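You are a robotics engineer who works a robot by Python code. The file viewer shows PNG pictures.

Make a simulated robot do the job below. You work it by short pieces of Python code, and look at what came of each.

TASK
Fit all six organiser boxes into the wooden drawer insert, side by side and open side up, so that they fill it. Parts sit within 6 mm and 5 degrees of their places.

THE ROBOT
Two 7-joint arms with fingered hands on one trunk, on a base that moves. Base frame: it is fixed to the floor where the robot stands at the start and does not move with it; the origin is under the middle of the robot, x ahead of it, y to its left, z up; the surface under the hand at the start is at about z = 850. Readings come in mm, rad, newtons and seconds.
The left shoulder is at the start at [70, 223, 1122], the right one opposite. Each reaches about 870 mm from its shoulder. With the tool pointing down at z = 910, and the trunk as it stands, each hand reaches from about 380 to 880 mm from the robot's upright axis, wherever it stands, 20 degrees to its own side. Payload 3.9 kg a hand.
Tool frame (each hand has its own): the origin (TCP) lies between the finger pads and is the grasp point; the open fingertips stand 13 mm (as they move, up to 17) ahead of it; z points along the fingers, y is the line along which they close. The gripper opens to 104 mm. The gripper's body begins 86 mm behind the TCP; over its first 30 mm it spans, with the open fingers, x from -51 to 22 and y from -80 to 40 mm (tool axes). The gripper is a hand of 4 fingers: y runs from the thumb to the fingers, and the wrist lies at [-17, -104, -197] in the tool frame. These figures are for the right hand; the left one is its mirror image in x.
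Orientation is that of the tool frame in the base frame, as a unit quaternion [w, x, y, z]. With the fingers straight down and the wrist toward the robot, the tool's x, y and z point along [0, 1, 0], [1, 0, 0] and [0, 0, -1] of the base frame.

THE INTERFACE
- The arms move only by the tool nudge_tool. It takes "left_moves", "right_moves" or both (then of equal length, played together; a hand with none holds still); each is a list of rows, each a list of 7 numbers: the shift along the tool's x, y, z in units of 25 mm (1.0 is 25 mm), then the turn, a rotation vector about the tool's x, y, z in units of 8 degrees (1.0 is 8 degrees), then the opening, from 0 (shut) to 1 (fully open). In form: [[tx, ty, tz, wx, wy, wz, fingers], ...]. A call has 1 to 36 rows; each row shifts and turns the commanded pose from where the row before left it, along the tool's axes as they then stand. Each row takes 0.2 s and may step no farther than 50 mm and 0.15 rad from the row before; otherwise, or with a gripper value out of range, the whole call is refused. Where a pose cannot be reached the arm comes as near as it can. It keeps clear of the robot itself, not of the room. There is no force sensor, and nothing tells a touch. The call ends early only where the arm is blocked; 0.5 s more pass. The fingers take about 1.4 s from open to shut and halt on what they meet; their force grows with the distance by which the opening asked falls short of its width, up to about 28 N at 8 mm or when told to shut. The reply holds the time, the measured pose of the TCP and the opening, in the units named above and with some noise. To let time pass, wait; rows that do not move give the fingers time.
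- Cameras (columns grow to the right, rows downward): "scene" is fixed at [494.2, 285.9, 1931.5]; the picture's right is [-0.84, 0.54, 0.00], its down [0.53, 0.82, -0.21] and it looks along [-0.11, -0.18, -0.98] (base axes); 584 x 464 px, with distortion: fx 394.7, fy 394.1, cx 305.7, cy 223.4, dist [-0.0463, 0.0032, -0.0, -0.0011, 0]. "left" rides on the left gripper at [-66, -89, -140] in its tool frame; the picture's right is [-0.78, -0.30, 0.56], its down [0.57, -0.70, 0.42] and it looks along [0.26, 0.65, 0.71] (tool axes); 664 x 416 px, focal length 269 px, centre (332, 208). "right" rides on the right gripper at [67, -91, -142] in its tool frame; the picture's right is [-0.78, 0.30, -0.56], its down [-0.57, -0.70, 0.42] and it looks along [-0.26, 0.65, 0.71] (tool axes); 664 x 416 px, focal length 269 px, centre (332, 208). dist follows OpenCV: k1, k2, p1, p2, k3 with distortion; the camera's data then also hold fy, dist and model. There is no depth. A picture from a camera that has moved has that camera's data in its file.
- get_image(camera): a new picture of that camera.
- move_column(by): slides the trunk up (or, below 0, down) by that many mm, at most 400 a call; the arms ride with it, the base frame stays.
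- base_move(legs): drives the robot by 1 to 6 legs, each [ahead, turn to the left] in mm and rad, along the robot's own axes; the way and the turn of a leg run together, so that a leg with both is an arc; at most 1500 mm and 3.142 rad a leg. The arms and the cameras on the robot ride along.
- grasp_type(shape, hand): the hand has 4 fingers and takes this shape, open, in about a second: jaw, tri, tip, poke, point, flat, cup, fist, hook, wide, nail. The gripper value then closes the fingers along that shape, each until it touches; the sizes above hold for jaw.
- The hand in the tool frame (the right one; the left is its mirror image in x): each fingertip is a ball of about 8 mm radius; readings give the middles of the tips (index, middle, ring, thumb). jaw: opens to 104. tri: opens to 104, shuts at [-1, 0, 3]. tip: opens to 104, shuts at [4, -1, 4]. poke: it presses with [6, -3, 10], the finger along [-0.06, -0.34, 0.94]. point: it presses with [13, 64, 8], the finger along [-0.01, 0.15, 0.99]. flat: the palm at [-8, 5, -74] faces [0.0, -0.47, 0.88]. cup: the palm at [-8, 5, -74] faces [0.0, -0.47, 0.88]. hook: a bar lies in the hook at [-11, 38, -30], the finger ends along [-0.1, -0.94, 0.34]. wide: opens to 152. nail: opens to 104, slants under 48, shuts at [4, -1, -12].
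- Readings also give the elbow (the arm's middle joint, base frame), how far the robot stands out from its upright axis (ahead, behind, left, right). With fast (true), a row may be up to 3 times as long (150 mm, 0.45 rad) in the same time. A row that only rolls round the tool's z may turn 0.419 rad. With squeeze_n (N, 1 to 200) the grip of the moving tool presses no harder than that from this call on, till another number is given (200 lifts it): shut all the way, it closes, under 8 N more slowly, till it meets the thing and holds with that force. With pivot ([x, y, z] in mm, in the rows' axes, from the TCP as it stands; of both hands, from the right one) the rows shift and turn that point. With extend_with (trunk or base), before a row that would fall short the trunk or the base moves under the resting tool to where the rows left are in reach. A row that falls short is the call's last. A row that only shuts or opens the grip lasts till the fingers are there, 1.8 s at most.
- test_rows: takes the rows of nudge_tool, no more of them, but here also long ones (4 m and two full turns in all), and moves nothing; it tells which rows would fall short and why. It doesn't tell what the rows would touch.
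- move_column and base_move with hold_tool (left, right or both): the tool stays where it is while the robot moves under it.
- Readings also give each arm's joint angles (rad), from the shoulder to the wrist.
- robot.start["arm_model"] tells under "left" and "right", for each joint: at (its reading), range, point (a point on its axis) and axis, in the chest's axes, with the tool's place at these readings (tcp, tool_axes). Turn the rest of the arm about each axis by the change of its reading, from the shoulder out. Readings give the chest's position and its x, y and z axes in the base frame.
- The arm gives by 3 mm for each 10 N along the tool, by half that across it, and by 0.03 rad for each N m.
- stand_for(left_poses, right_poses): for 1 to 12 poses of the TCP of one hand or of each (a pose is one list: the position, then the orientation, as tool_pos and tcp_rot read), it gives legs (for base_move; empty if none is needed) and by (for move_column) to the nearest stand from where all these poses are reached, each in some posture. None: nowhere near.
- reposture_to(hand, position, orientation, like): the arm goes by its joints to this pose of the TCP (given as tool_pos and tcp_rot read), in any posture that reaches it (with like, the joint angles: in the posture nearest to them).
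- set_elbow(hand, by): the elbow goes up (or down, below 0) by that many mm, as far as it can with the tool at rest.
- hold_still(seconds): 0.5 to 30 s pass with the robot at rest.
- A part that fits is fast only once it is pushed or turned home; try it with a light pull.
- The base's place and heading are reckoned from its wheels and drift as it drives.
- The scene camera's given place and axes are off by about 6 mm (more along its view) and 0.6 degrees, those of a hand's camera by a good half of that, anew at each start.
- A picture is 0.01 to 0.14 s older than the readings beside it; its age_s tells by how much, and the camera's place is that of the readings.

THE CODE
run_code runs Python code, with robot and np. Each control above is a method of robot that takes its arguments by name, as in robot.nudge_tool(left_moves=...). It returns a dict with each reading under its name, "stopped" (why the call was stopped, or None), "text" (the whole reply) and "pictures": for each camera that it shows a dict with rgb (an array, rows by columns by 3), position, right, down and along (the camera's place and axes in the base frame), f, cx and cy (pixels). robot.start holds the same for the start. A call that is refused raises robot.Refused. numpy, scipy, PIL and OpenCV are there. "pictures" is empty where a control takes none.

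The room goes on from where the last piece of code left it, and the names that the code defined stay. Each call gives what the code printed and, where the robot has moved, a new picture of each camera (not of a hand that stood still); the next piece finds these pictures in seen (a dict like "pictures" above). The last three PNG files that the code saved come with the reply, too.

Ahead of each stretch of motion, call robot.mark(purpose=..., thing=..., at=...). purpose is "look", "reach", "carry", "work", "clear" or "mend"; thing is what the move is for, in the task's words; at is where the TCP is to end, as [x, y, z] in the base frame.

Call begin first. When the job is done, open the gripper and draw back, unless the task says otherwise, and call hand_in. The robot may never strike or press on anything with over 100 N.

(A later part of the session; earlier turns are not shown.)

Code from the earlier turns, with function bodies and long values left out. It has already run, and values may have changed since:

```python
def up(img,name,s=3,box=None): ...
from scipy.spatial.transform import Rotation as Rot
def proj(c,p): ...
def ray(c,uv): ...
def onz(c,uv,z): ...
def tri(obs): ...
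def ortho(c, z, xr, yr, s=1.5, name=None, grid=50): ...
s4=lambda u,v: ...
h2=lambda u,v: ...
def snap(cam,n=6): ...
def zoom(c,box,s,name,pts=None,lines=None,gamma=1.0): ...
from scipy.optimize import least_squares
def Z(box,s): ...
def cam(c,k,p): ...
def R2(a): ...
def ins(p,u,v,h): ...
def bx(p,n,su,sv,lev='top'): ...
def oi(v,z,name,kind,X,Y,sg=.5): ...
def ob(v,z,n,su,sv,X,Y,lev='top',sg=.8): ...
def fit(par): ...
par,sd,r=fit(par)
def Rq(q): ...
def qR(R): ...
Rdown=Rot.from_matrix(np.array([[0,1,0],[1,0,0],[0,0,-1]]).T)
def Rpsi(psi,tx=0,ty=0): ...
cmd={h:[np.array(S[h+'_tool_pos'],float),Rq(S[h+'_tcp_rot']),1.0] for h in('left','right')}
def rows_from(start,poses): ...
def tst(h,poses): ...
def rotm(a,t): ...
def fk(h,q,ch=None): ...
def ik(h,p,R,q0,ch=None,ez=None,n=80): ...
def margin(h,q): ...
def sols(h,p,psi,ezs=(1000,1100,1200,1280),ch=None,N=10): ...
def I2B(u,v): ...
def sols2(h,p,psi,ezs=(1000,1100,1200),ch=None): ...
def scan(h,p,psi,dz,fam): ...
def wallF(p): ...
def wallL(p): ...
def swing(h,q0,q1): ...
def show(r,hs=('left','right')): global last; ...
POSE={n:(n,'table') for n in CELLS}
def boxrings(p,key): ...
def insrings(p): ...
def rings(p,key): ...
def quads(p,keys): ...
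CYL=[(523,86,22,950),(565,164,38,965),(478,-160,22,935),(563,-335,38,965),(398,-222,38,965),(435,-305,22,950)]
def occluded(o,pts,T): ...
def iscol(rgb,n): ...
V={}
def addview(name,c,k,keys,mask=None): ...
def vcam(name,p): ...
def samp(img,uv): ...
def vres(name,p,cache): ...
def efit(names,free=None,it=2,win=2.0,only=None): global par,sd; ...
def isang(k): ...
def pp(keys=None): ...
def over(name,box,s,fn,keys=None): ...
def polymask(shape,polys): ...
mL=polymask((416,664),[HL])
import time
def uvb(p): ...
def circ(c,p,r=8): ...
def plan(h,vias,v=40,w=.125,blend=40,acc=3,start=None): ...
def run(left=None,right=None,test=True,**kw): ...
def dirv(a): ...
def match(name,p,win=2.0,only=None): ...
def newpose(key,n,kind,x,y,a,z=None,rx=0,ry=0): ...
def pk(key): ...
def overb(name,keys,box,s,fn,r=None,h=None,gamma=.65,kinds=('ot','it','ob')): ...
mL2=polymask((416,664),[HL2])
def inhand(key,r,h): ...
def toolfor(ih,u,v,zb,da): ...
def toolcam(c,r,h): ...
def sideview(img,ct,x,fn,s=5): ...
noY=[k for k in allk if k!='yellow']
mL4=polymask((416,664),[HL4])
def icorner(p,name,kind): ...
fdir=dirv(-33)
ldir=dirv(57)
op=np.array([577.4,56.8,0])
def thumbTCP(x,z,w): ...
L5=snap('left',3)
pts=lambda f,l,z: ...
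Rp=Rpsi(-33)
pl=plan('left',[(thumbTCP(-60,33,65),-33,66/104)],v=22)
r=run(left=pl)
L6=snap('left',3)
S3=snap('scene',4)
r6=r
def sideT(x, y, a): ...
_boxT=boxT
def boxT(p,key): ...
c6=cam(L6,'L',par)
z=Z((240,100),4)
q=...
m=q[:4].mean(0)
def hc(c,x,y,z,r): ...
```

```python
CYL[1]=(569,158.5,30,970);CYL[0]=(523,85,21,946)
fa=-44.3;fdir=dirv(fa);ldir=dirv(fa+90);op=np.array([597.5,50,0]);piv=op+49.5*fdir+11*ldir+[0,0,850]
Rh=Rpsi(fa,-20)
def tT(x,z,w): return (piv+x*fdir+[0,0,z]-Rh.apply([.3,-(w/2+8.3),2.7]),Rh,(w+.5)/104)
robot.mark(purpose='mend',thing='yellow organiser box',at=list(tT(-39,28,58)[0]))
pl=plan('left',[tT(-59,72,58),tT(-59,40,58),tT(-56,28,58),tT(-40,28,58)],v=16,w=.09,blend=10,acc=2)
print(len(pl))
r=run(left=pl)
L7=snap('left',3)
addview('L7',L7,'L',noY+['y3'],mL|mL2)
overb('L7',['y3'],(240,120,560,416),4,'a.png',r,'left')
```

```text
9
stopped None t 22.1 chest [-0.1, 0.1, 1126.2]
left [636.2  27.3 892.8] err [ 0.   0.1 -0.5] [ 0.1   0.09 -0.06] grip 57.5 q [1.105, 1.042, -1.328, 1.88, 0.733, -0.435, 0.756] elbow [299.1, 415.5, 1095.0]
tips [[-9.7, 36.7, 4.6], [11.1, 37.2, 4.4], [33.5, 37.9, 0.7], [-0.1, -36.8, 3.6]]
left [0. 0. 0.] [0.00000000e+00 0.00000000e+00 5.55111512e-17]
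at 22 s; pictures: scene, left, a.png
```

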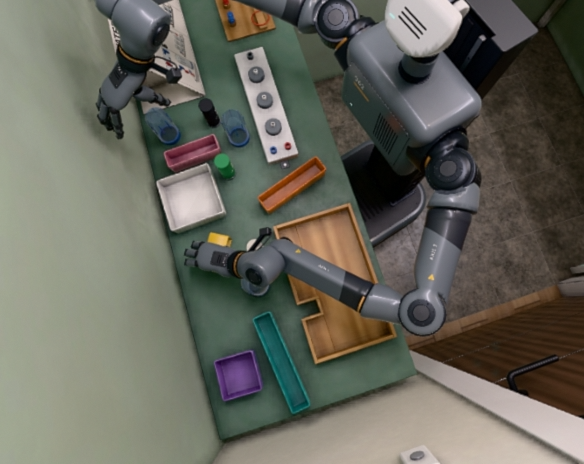

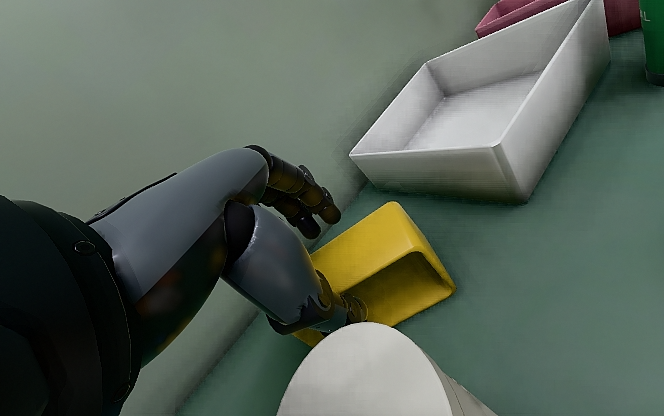

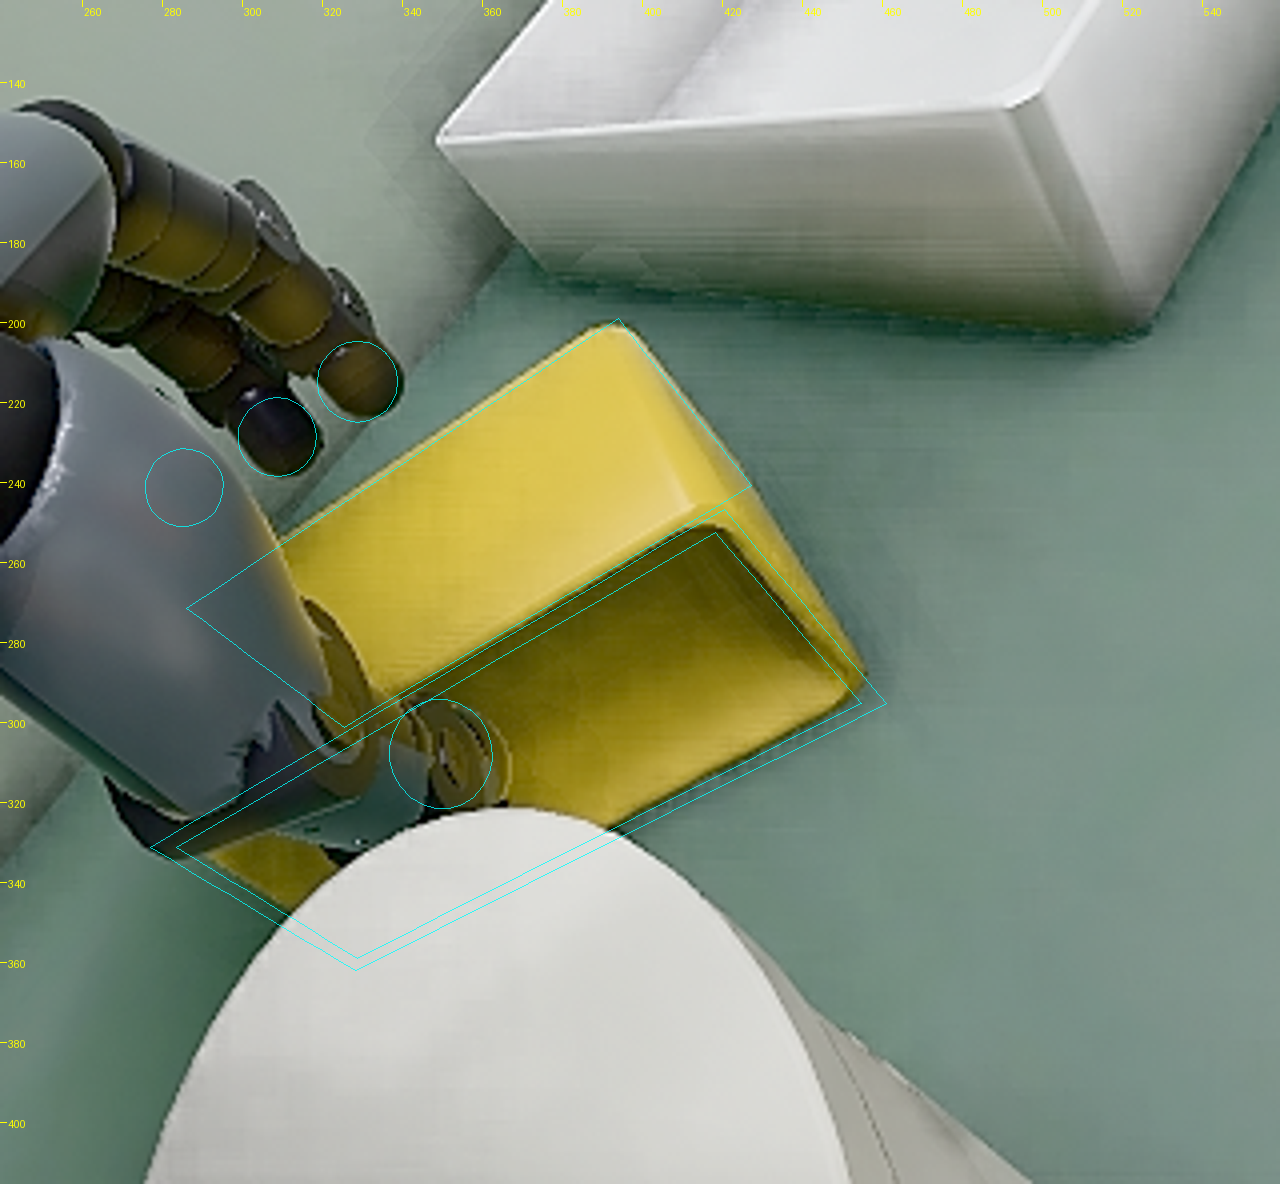

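```python
pl=[]
for th,w in zip([7,13,20,27,34,41,48,54],[58,54,47,39,31,25,22,22]):
    a=np.radians(136.9-th);x,z_=67.8*np.cos(a)+8.5+3*th/54,67.8*np.sin(a)-18.3
    pl.append(tT(x,z_,w))
pl+=[tT(20,56,22),tT(18,66,22),tT(14,76,22)]
print(wallF(pl[-3][0]+38*fdir+43*ldir))
r=run(left=pl)
L8=snap('left',3);S4=snap('scene',4)
zoom(L8,(240,100,560,416),4,'a.png',gamma=.7)
```

```text
11.399700384201921
stopped None t 24.6 chest [0.1, -0.9, 1122.8]
left [663.2   2.2 934.8] err [ 0.5  0.9 -0.3] [0.07 0.1  0.08] grip 23.3 q [1.276, 0.983, -1.368, 1.798, 0.906, -0.468, 0.707] elbow [321.6, 388.5, 1122.6]
tips [[-7.3, 18.6, 3.8], [11.2, 19.4, 4.0], [30.4, 19.9, 0.8], [-0.1, -19.9, 2.8]]
left [0. 0. 0.] [0.00000000e+00 5.55111512e-17 0.00000000e+00]
scene [0. 0. 0.] [0. 0. 0.]
at 25 s; pictures: scene, left, a.png
```

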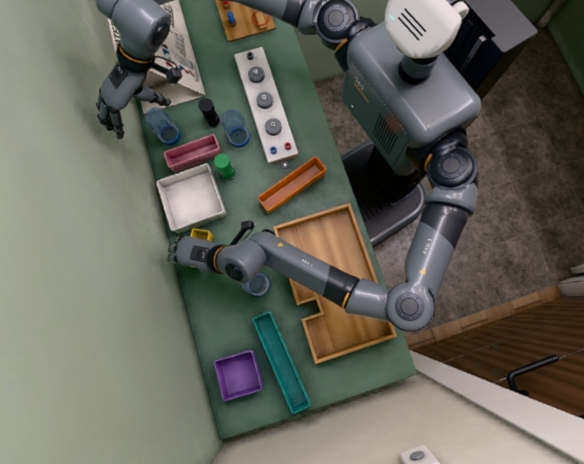

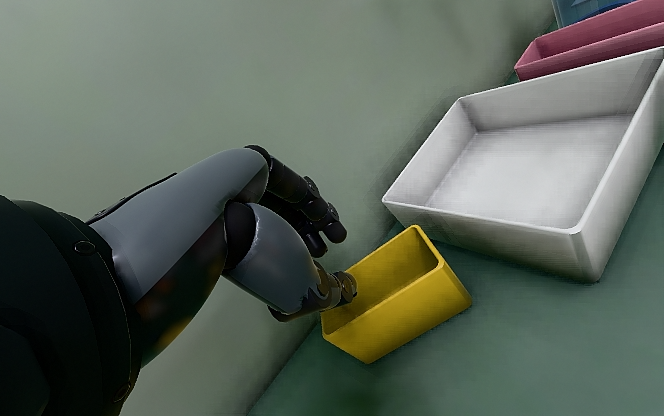

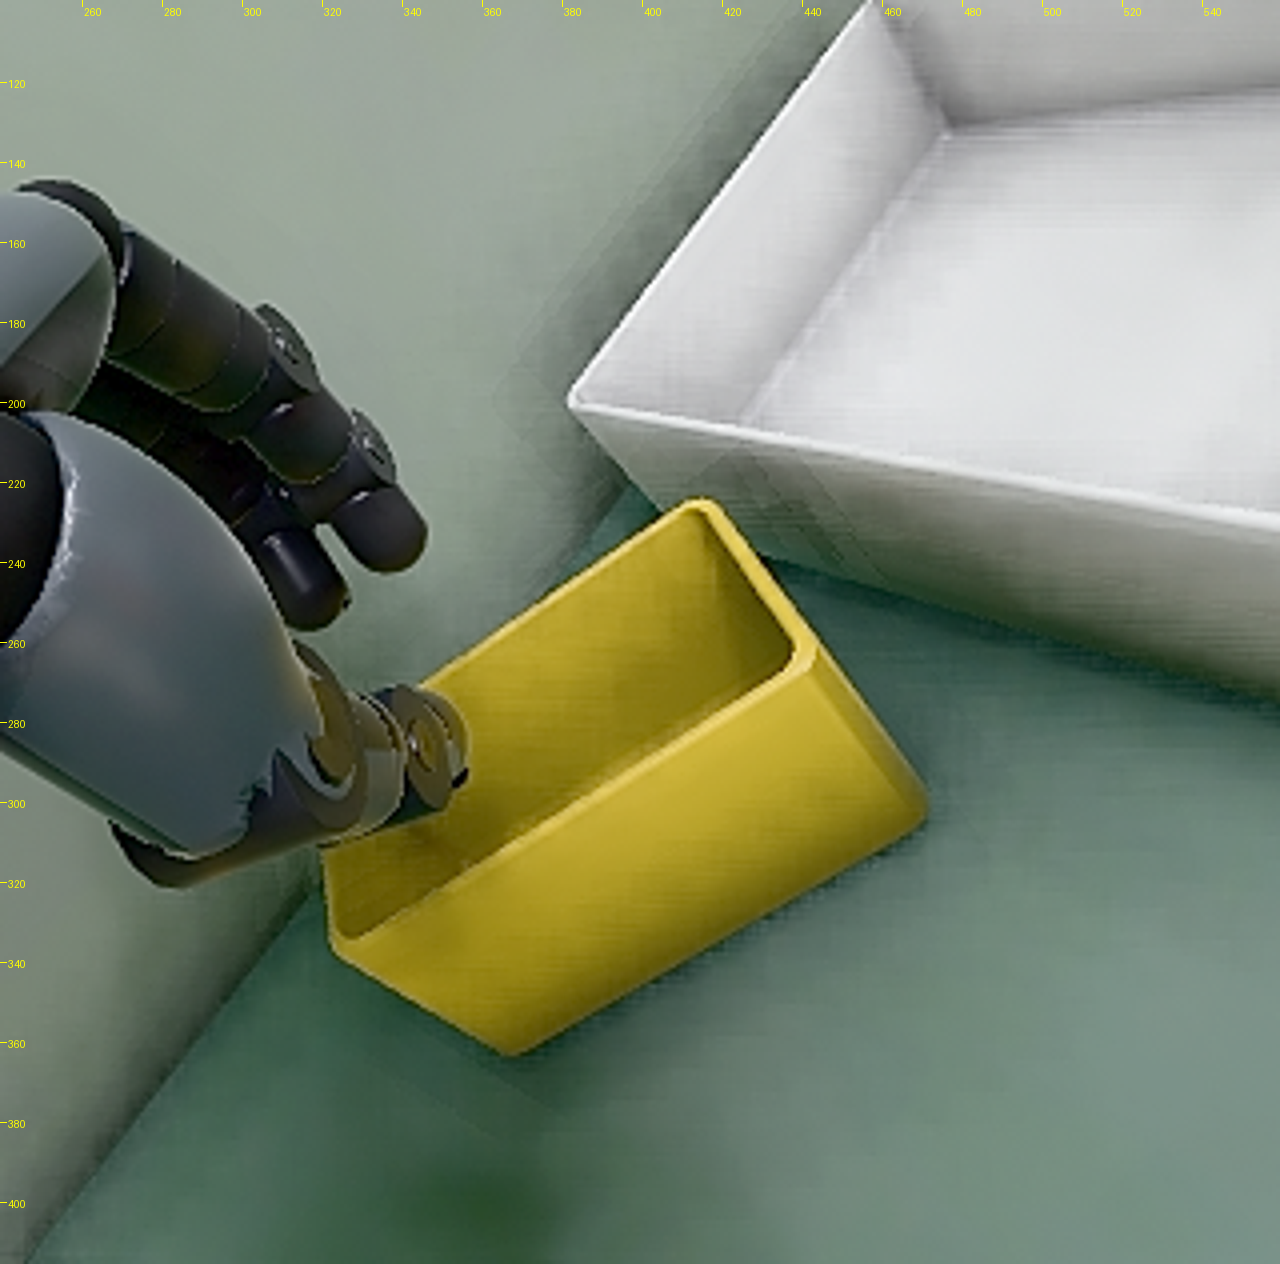

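```python
r8=r
c8=cam(L8,'L',par);z=Z((240,100),4)
q=np.array([onz(c8,z(*a),899.8) for a in [(712,490),(822,660),(335,960)]]);print(q.round(1))
m=(q[0]+q[2])/2;a=np.arctan2(*(q[2]-q[1])[1::-1]);print(m,np.degrees(a))
newpose('y4','yellow','table',m[0],m[1],a)
HL8=[(0,190),(85,210),(180,165),(250,140),(315,175),(350,230),(340,248),(322,260),(355,270),(360,295),(325,315),(280,326),(225,285),(140,380),(130,416),(0,416)]
mL8=polymask((416,664),[HL8])
addview('L8',L8,'L',noY+['y4'],mL8)
efit(['L8'],[f'L8_{i}' for i in range(6)],it=1,win=4,only=['white','pink'])
efit(['L8'],pk('y4'),it=2,win=4,only=['y4'])
V['L5']['keys']=noY;V['L6']['keys']=noY;V.pop('L7')
t0=time.time()
efit(list(V),[k for k in par if not k.startswith(('y2','y3','L7'))],it=2,win=2.5);pp();print(time.time()-t0)
overb('L8',['y4','white','pink'],(300,0,664,400),3,'a.png',r8,'left')
```

```text
[[637.9 -57.2 899.8]
 [603.9 -24.4 899.8]
 [670.3  48.6 899.8]]
[654.1134095   -4.26212791 899.8       ] 47.701090111086884
n {'L8': 86} med [0.37]
n {'L8': 45} med [0.22]
n {'S0': 198, 'S1': 149, 'L0': 254, 'R0': 115, 'L1': 130, 'L2': 45, 'L3': 37, 'L4': 171, 'L5': 79, 'L6': 56, 'L8': 133} med [0.36, 0.38, 0.22, 0.36, 0.21, 0.23, 0.27, 0.18, 0.28, 0.13, 0.17]
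z0 851.87±1.54 | ix 397.97±0.63 | iy 258.43±0.60 | ia -14.99±0.09 | Li 351.27±0.67 | Wi 201.46±0.39 | t 7.68±0.09 | hi 40.27±0.68 | hf 3.23±0.75 | ny1 74.59±0.21 | ny2 25.67±0.21 | nx 50.74±0.19 | cell 50.05±0.15 | gap 1.43±0.26 | hb 49.69±0.62 | wt 2.59±0.21 | whitex 601.68±0.62 | whitey -137.64±0.66 | whitea -11.91±0.12 | purplex 725.34±0.66 | purpley 327.37±0.74 | purplea -16.42±0.45 | tealx 618.96±0.65 | tealy 356.67±0.79 | teala -8.00±0.20 | orangex 349.05±0.77 | orangey -19.71±0.72 | orangea 4.32±0.31 | pinkx 533.38±0.84 | pinky -250.85±0.88 | pinka -11.34±0.25 | yellowx 679.43±0.50 | yellowy 125.20±0.56 | yellowa -30.76±0.29 | S0 -2.04±3.09 | S1 -0.40±3.17 | S2 11.30±1.92 | S3 0.09±0.17 | S4 -0.10±0.17 | S5 0.12±0.10 | L0 0.99±0.96 | L1 -1.04±0.76 | L2 -10.41±1.03 | L3 -0.10±0.09 | L4 -0.24±0.08 | L5 -0.05±0.08 | R0 -3.86±1.41 | R1 -2.76±1.50 | R2 -6.39±1.65 | R3 0.19±0.19 | R4 -0.28±0.20 | R5 0.30±0.15 | tp 1.24±0.30 | whiteh 0.16±0.25 | purpleh -0.01±0.32 | tealh -0.25±0.31 | orangeh -0.12±0.38 | pinkh 0.31±0.29 | yellowh -0.08±0.28 | y1x 677.97±0.64 | y1y 122.37±0.66 | y1a -29.92±0.55 | tn 5.75±0.12 | y3x 599.21±0.00 | y3y 49.63±0.00 | y3a -45.94±0.00 | y2x 577.70±0.00 | y2y 56.91±0.00 | y2a -32.32±0.00 | y4x 653.37±0.57 | y4y -3.63±0.59 | y4a 48.14±0.29
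31.406269073486328
at 25 s; pictures: a.png
```

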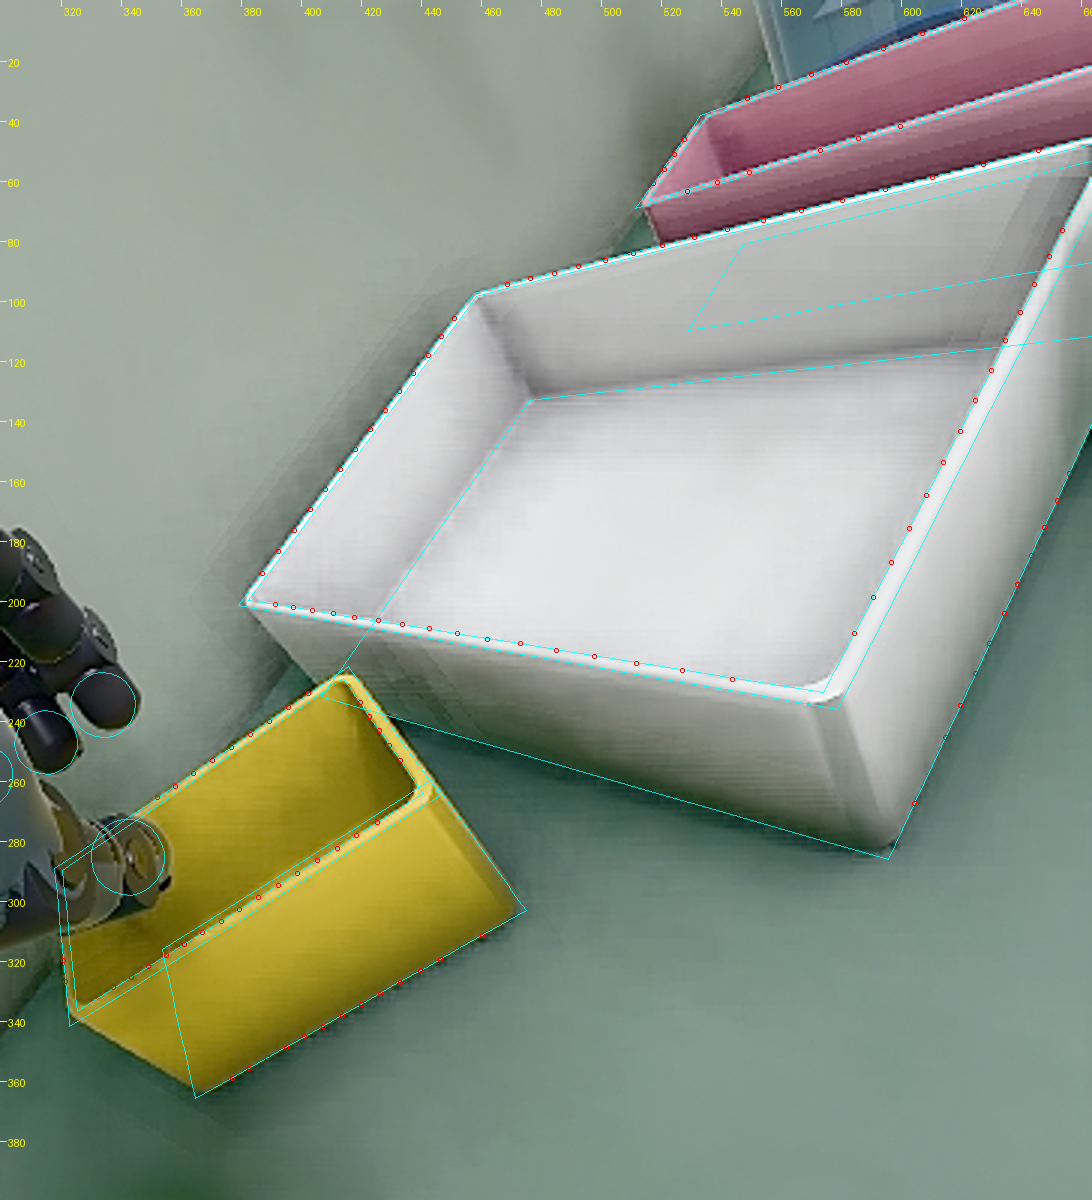

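```python
fa=np.degrees(par['y4a'])-90;fdir=dirv(fa);ldir=dirv(fa+90)
wc=np.array([par['y4x'],par['y4y'],0])-23*fdir
robot.mark(purpose='mend',thing='yellow organiser box',at=[wc[0],wc[1],888])
hv=wc-8*fdir+[0,0,935];print(wallF(hv+75*fdir+45*ldir))
r=run(left=plan('left',[(hv,fa,.3)],v=25,w=.12,acc=2))
r=robot.grasp_type(shape='tri',hand='left');cmd['left'][2]=1.0
show(r,['left']);print(r['left_fingertips'])
L9=snap('left',2)
zoom(L9,(200,120,520,416),4,'a.png',gamma=.6)
```

```text
19.005583274761268
stopped None t 25.8 chest [0.3, -0.9, 1122.5]
left [629.7  17.4 934.1] err [-0.6  0.3 -0.9] [-0.16 -0.2  -0.08] grip 31.2 q [1.506, 0.96, -1.461, 1.796, 1.337, -0.794, 0.553] elbow [337.9, 369.5, 1173.1]
tips [[-9.1, 23.1, 4.2], [10.3, 24.2, 4.2], [32.3, 23.8, 1.1], [-0.1, -23.1, 2.6]]
stopped None t 26.7 chest [0.3, -1.0, 1122.5]
left [629.9  17.4 934.2] err [-0.4  0.3 -0.8] [-0.27 -0.24 -0.08] grip 93.0 q [1.504, 0.96, -1.461, 1.796, 1.335, -0.792, 0.553] elbow [337.9, 369.5, 1173.1]
[[-11.9, 57.3, 2.8], [10.7, 59.0, 4.3], [30.8, -7.0, -51.1], [-0.9, -58.8, 0.7]]
left [0.   0.05 0.  ] [0. 0. 0.]
at 27 s; pictures: scene, left, a.png
```

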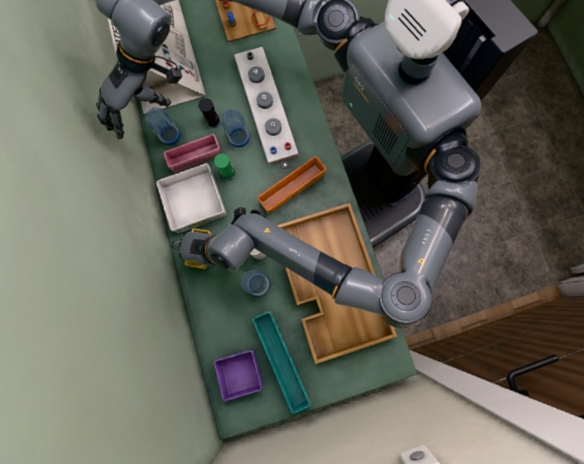

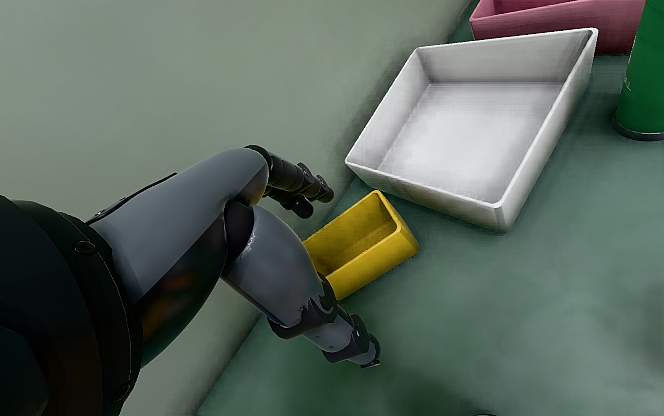

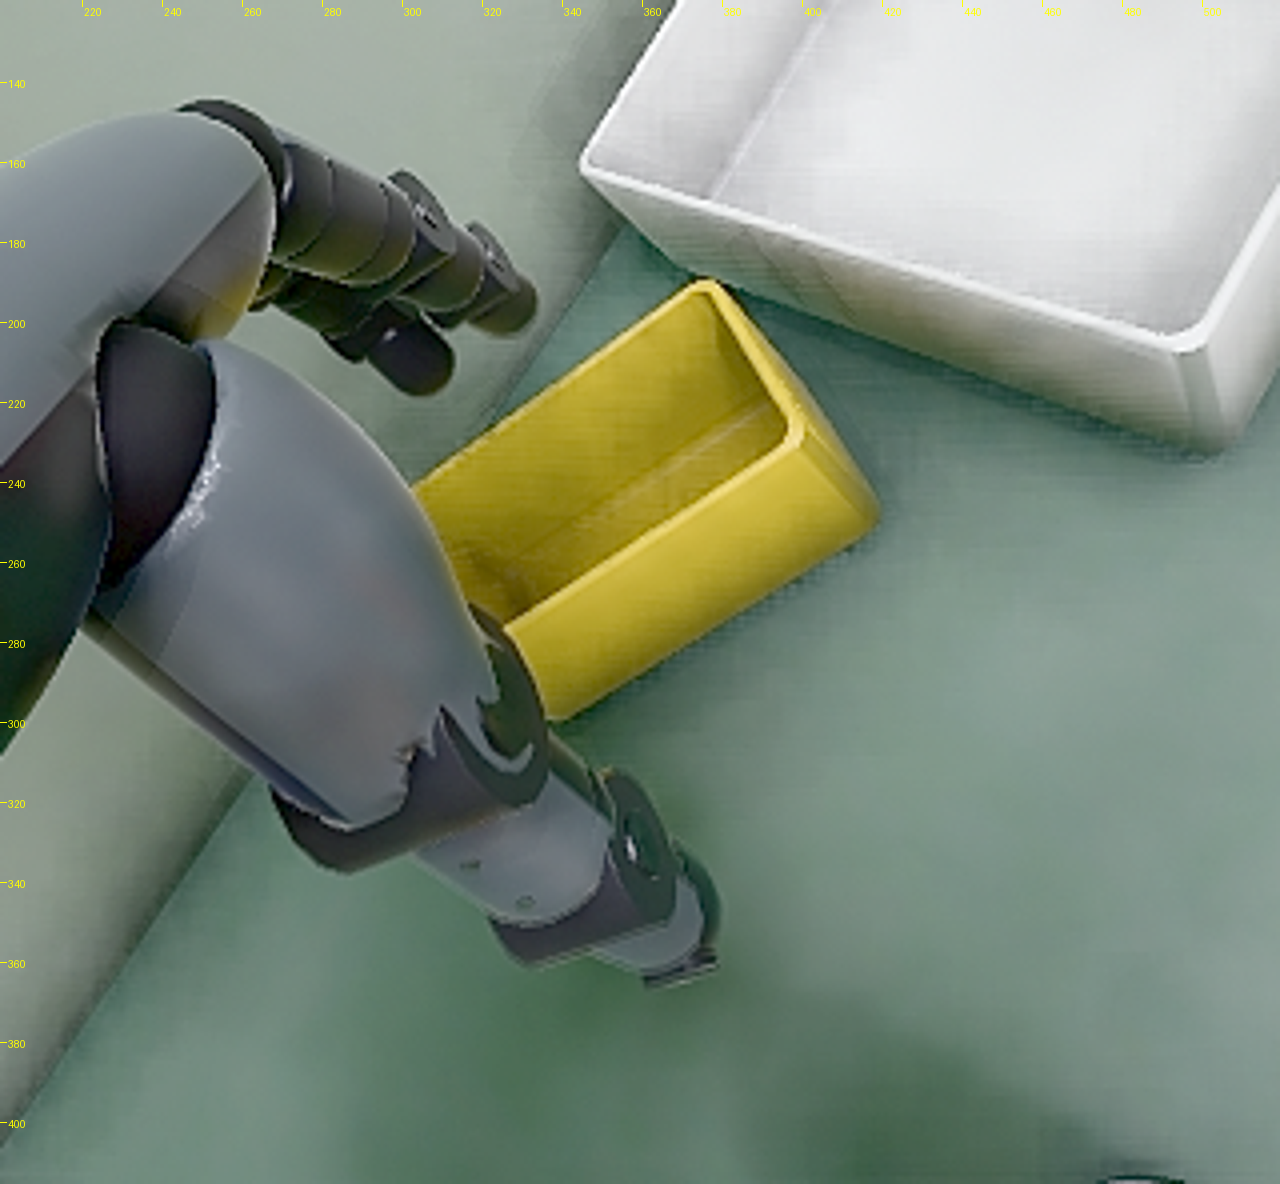

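```python
Rp=Rpsi(fa);g=wc+[0,0,888]
pl=[(hv+(wc+[0,0,922]-hv)*s,Rp,1-.84*min(1,s*1.15)) for s in np.linspace(0,1,8)[1:]]
pl+=plan('left',[(g,Rp,.16)],v=16,acc=2,start=pl[-1])
pl+=[(g,Rp,0.)]
r=run(left=pl,squeeze_n=15)
rg=r;L10=snap('left',2)
r=run(left=plan('left',[(g+[0,0,18],Rp,0)],v=9,acc=2))
L11=snap('left',3);r11=r
newpose('y5','yellow','free',par['y4x'],par['y4y'],par['y4a'],par['z0']+18)
addview('L11',L11,'L',noY+['y5'],mL4)
overb('L11',['y5'],(240,120,520,400),4,'a.png',r,'left')
```

```text
stopped None t 32.6 chest [0.5, -0.9, 1122.5]
left [636.3  11.7 886.8] err [ 0.1 -0.  -1.2] [-0.27 -0.24 -0.08] grip 0.0 q [1.431, 0.895, -1.492, 1.737, 1.239, -0.733, 0.576] elbow [343.5, 359.5, 1147.7]
tips [[-7.3, 5.9, 3.9], [11.0, 6.7, 2.8], [30.2, -5.9, -56.5], [-0.7, -7.8, 2.9]]
left [0. 0. 0.] [0. 0. 0.]
stopped None t 33.6 chest [0.5, -0.7, 1120.3]
left [636.3  11.7 905.2] err [ 0.1 -0.  -0.8] [-0.12 -0.3  -0.08] grip 0.0 q [1.48, 0.911, -1.497, 1.747, 1.288, -0.747, 0.567] elbow [344.0, 356.7, 1155.0]
tips [[-6.8, 6.6, 4.8], [10.8, 7.7, 4.3], [30.2, -5.5, -64.0], [-0.8, -6.8, 3.1]]
left [0. 0. 0.] [0.00000000e+00 0.00000000e+00 1.11022302e-16]
at 34 s; pictures: scene, left, a.png
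```

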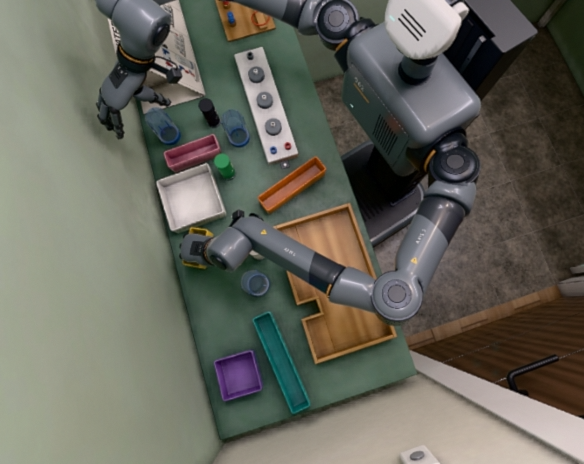

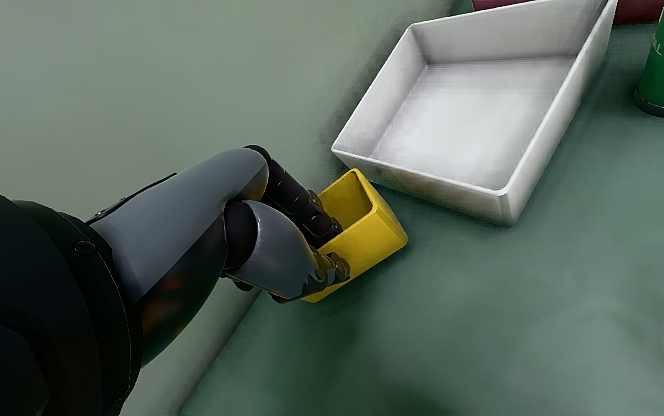

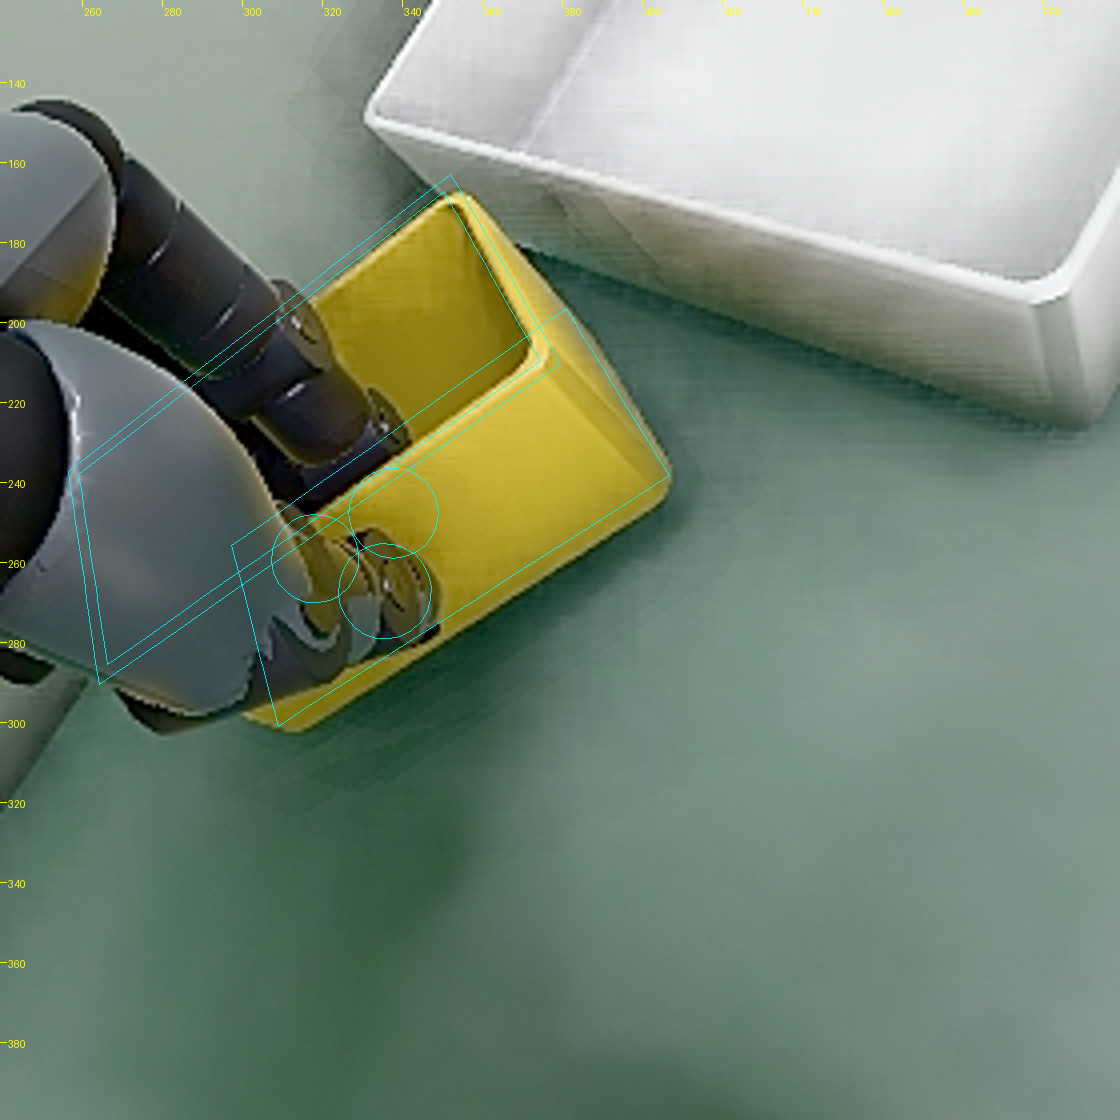

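```python
HLp=[(0,190),(85,210),(180,165),(250,140),(275,155),(322,190),(345,228),(318,246),(338,248),(353,270),(348,282),(300,300),(280,310),(225,280),(140,380),(130,416),(0,416)]
mLp=polymask((416,664),[HLp]);mRp=mLp[:,::-1]
V['L11']['mask']=mLp
def ptfit(name,key,pts):
    # pts: (corner idx or (i,j) edge, ring, uv)
    c=vcam(name,par);ks=pk(key)
    def res(x):
        p=dict(par);p.update(zip(ks,x));rr=boxrings(p,key);o=[]
        for i,kd,uv in pts:
            if isinstance(i,tuple):
                a,b=proj(c,[rr[kd][i[0]],rr[kd][i[1]]]);t=(b-a)/np.linalg.norm(b-a);o.append(t[0]*(uv[1]-a[1])-t[1]*(uv[0]-a[0]))
            else: o+=list(proj(c,rr[kd][i])[0]-uv)
        return np.r_[o,[(p[k]-par[k])/(.3 if isang(k) else 20) for k in ks]]
    s=least_squares(res,[par[k] for k in ks],x_scale='jac');par.update(zip(ks,s.x));print('ptfit',s.fun[:-len(ks)].round(1))
z=Z((240,120),4)
# box x = long axis (to the left), box y = toward the robot; corners: 0(+,+) 1(-,+) 2(-,-) 3(+,-)
ptfit('L11','y5',[((2,3),'ot',z(330,283)),((2,3),'ot',z(430,203)),((0,1),'it',z(520,358)),((0,1),'it',z(330,500)),((0,1),'ob',z(650,508)),((0,1),'ob',z(330,713)),((1,2),'it',z(480,235)),((1,2),'it',z(522,325))])
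efit(['L11'],pk('y5'),it=3,win=2,only=['y5']);pp(pk('y5'))
def ihp(key,r,h):
    R_,t_=inhand(key,r,h);M=R_.as_matrix()
    k=np.argmax(np.abs(M[0,:2]));ax=M[:,k]*np.sign(M[0,k])
    print(key,'in hand',t_.round(1),'up',M[:,2].round(3),'tilt about x %.1f about y %.1f yaw %.1f'%(np.degrees(np.arcsin(M[1,2])),np.degrees(np.arcsin(M[0,2])),np.degrees(np.arctan2(ax[1],ax[0]))))
    return R_,t_
ih=ihp('y5',r11,'left')
overb('L11',['y5'],(240,140,430,320),6,'a.png',r11,'left')
newpose('y6','yellow','free',par['y4x'],par['y4y'],par['y4a'],par['z0'])
addview('L10',L10,'L',noY+['y6'],mLp)
efit(['L10'],pk('y6'),it=4,win=4,only=['y6']);pp(pk('y6'));ihp('y6',rg,'left')
overb('L10',['y6'],(240,140,430,320),6,'b.png',rg,'left')
```

```text
ptfit [ 0.2 -0.2 -0.3  0.3  0.1 -0.1  0.  -0. ]
n {'L11': 29} med [0.05]
y5x 649.24±0.58 | y5y -1.76±0.55 | y5a 47.88±0.60 | y5z 868.28±0.87 | y5rx 5.51±0.36 | y5ry 0.91±0.51
y5 in hand [-1.4 18.4 37. ] up [ 0.018  0.101 -0.995] tilt about x 5.8 about y 1.0 yaw 0.1
n {'L10': 28} med [0.12]
y6x 651.45±0.63 | y6y -3.69±0.58 | y6a 46.68±0.64 | y6z 850.81±0.88 | y6rx 0.34±0.36 | y6ry 0.26±0.48
y6 in hand [-1.3 21.3 36.1] up [ 0.004  0.012 -1.   ] tilt about x 0.7 about y 0.2 yaw 1.4
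at 34 s; pictures: a.png, b.png
```

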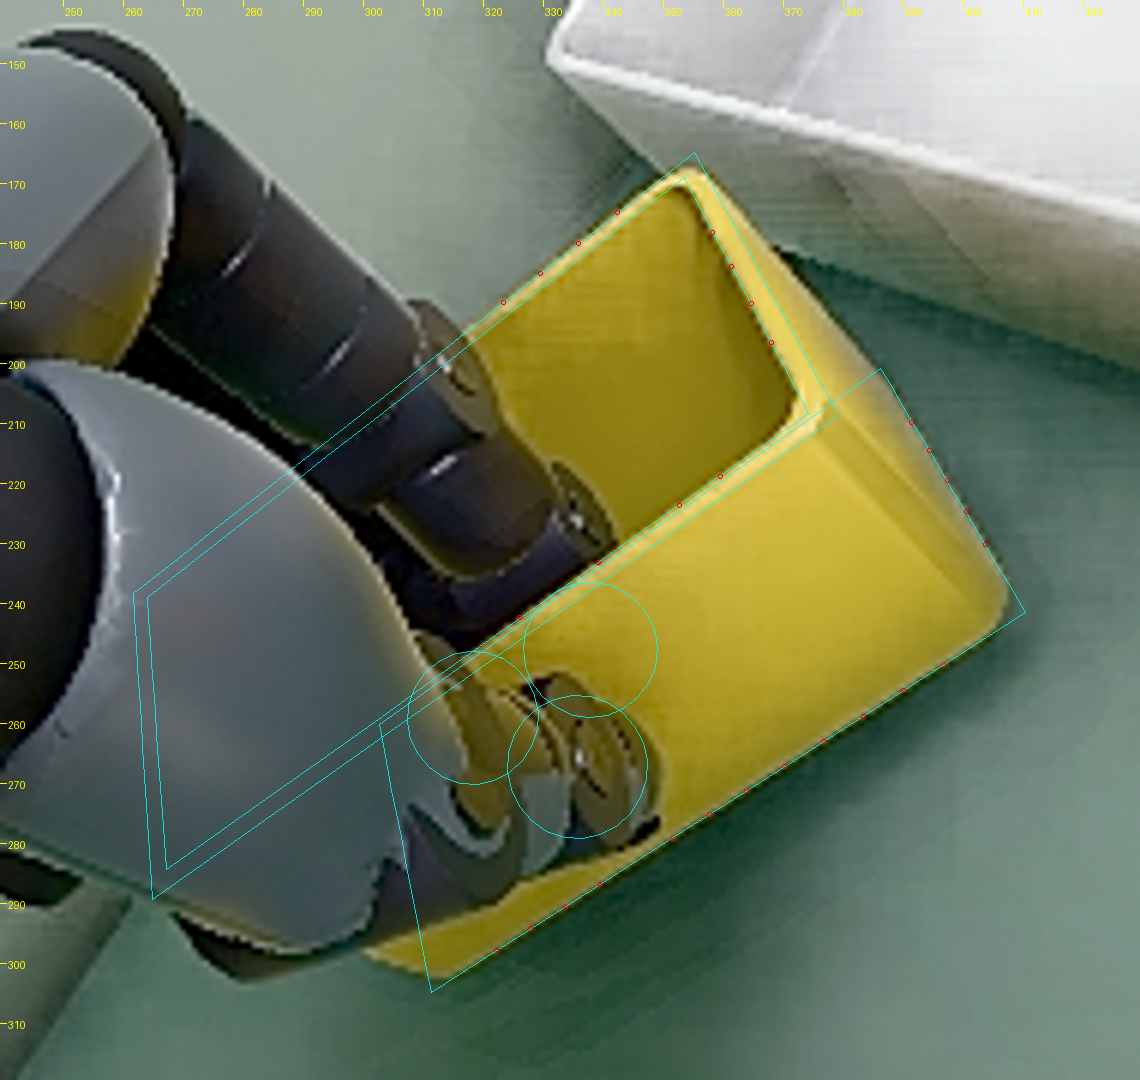

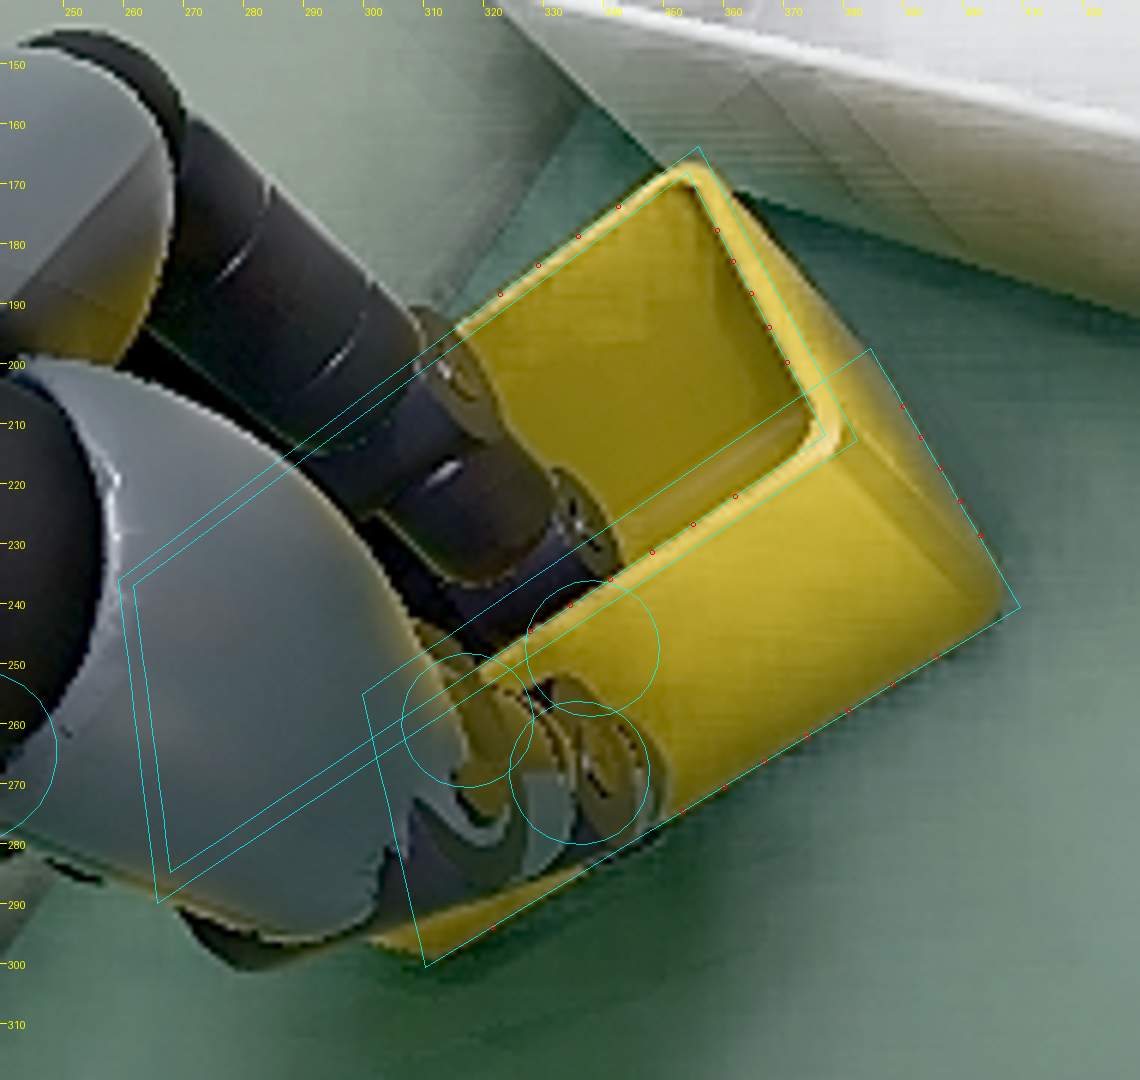

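```python
def toolfor(ih,u,v,zb,da):
    Rb=Rot.from_euler('z',par['ia']+np.radians(da));Rt=Rb*ih[0].inv()
    return np.r_[I2B(u,v),zb]-Rt.apply(ih[1]),Rt
vY=(par['ny1']+par['Li']/2)/2
pT,RT=toolfor(ih,72,vY,904,90);print(pT,np.degrees((RT*Rdown.inv()).as_rotvec()))
robot.mark(purpose='carry',thing='yellow organiser box',at=[pT[0],pT[1],890])
p0=cmd['left'][0]
pl=plan('left',[(p0+[-3,3,130],Rpsi(fa,-3),0),((560,260,1035),Rpsi(-22,-5.8),0),(pT+[0,0,60],RT,0),(pT,RT,0)],v=38,blend=45)
print(len(pl))
r=run(left=pl)
def carried(key,n,ih,r,h):
    Rt=Rq(r[h+'_tcp_rot']);Rb=Rt*ih[0];t=np.array(r[h+'_tool_pos'])+Rt.apply(ih[1])
    M=Rb.as_matrix();a=np.arctan2(M[1,0],M[0,0]);rv=(Rot.from_euler('z',-a)*Rb).as_rotvec()
    newpose(key,n,'free',t[0],t[1],a+rv[2],t[2],rv[0],rv[1])
if r:
    L12=snap('left',3);r12=r
    carried('y7','yellow',ih,r,'left');addview('L12',L12,'L',noY+['y7'],mLp)
    overb('L12',['y7','ins'],(240,60,600,416),3,'a.png',r,'left')
```

```text
[478.74426521 367.07420364 938.97600384] [  0.24803128  -5.91242882 -14.80507436]
17
stopped None t 37.4 chest [0.8, 0.0, 1121.5]
left [477.9 366.  937.3] err [-0.8 -1.1 -1.7] [-0.3   0.18 -0.17] grip 0.0 q [1.239, 2.168, -1.546, 2.423, 1.307, -0.449, 0.501] elbow [35.2, 486.9, 1238.0]
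tips [[-6.8, 6.6, 4.8], [10.8, 7.7, 4.3], [30.2, -5.5, -64.0], [-0.8, -6.8, 3.1]]
left [0. 0. 0.] [0. 0. 0.]
at 37 s; pictures: scene, left, a.png
```

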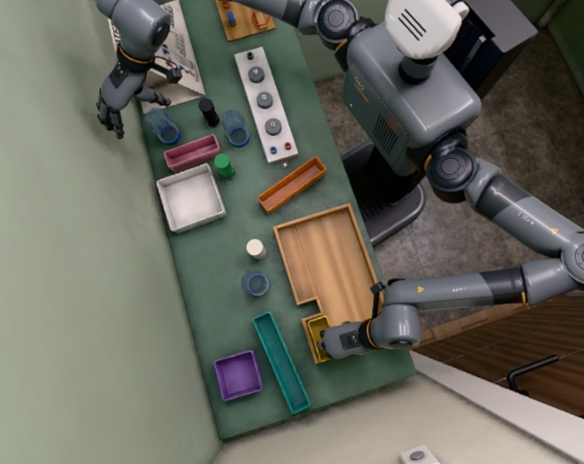

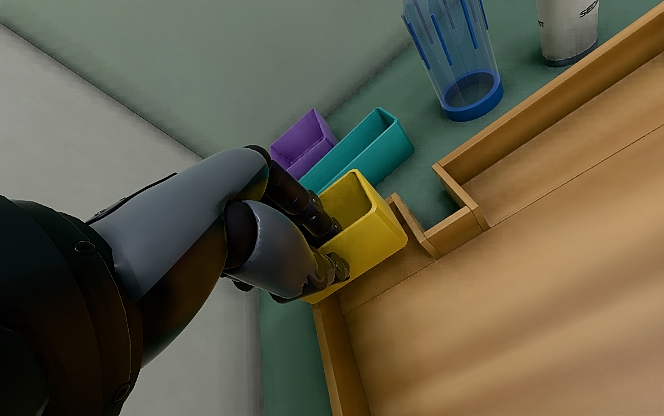

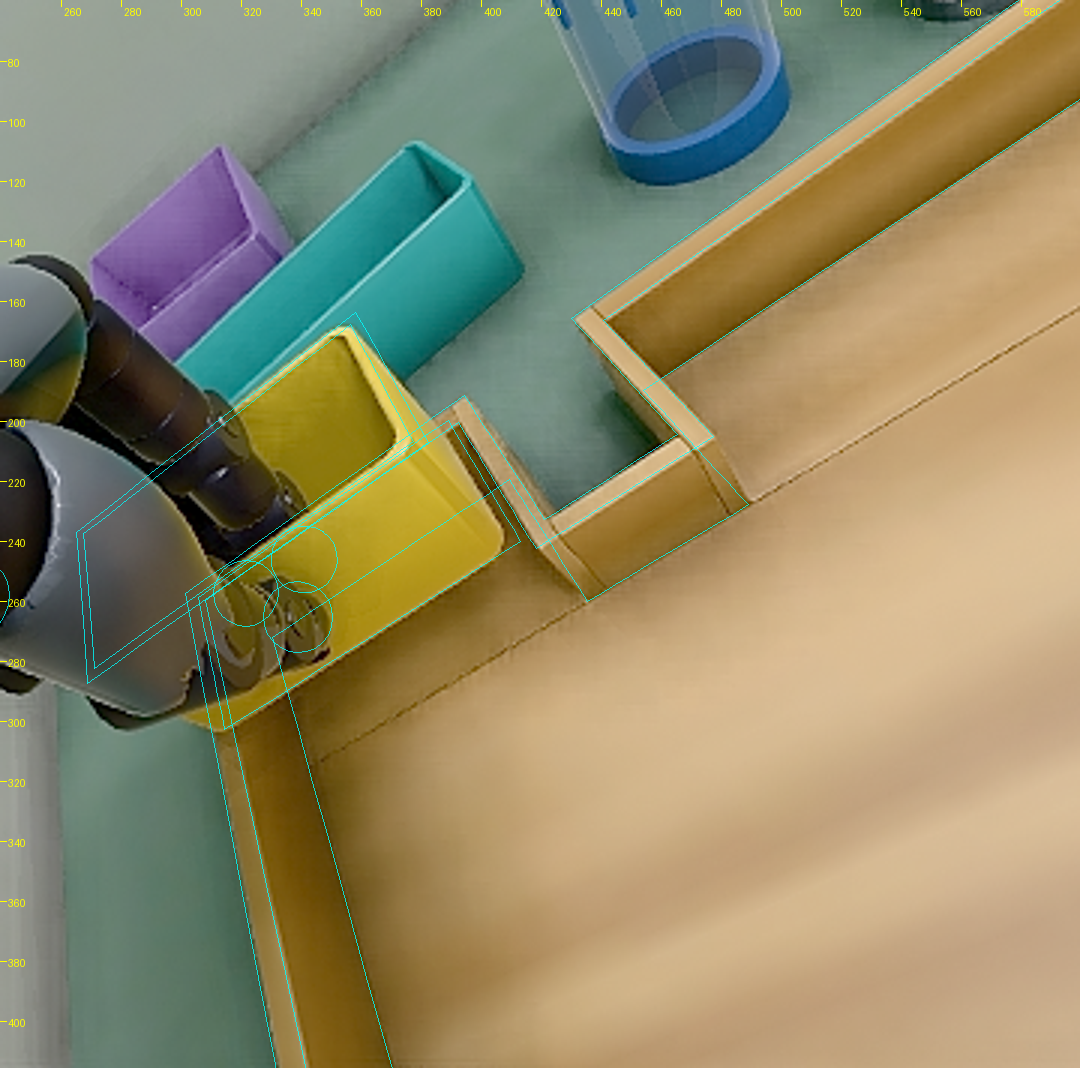

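```python
def rel(key):
    rr=boxrings(par,key);R_,t_=boxT(par,key)
    print(key,'centre uv',uvb(t_).round(1),'z',round(t_[2],1),'up(uv)',np.degrees(R2(-par['ia'])@R_[:2,2]).round(1),'yaw',round((np.degrees(np.arctan2(R_[1,0],R_[0,0])-par['ia'])+45)%90-45,2))
    for k in('ob','ot'): print('  ',k,[tuple(np.r_[uvb(p),p[2]].round(1).tolist()) for p in rr[k]])
def vk(n): return [f'{n}_{i}' for i in range(6)]
efit(['L12'],vk('L12'),it=2,win=3,only=['ins','teal']);pp(vk('L12'))
efit(['L12'],pk('y7'),it=3,win=4,only=['y7']);pp(pk('y7'));ih2=ihp('y7',r12,'left');rel('y7')
print('walls: far',par['Wi']/2,'left',par['Li']/2,'notch',par['ny1'],'floor',par['z0']+par['hf'],'rim',par['z0']+par['hi'])
overb('L12',['y7','ins'],(280,150,460,330),6,'a.png')
```

```text
n {'L12': 117} med [0.27]
L12_0 -0.58±0.31 | L12_1 -0.24±0.31 | L12_2 -0.01±0.25 | L12_3 0.01±0.07 | L12_4 -0.02±0.08 | L12_5 0.01±0.04
n {'L12': 28} med [0.06]
y7x 498.02±0.74 | y7y 362.36±0.44 | y7a 75.25±0.62 | y7z 904.47±0.81 | y7rx 1.06±0.41 | y7ry 0.15±0.49
y7 in hand [ 1.3 17.  34.7] up [ 0.014  0.118 -0.993] tilt about x 6.8 about y 0.8 yaw -0.3
y7 centre uv [ 69.8 126.3] z 904.5 up(uv) [1.1 0.2] yaw 0.24
   ob [(46.5, 174.3, 904.8), (46.9, 78.1, 905.0), (93.0, 78.3, 904.2), (92.6, 174.5, 903.9)]
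   ot [(46.2, 175.6, 954.4), (46.6, 77.0, 954.6), (95.2, 77.2, 953.8), (94.8, 175.8, 953.5)]
walls: far 100.7281849920752 left 175.63257526687823 notch 74.58691396594912 floor 855.1062309023679 rim 892.1380117681265
at 37 s; pictures: a.png
```

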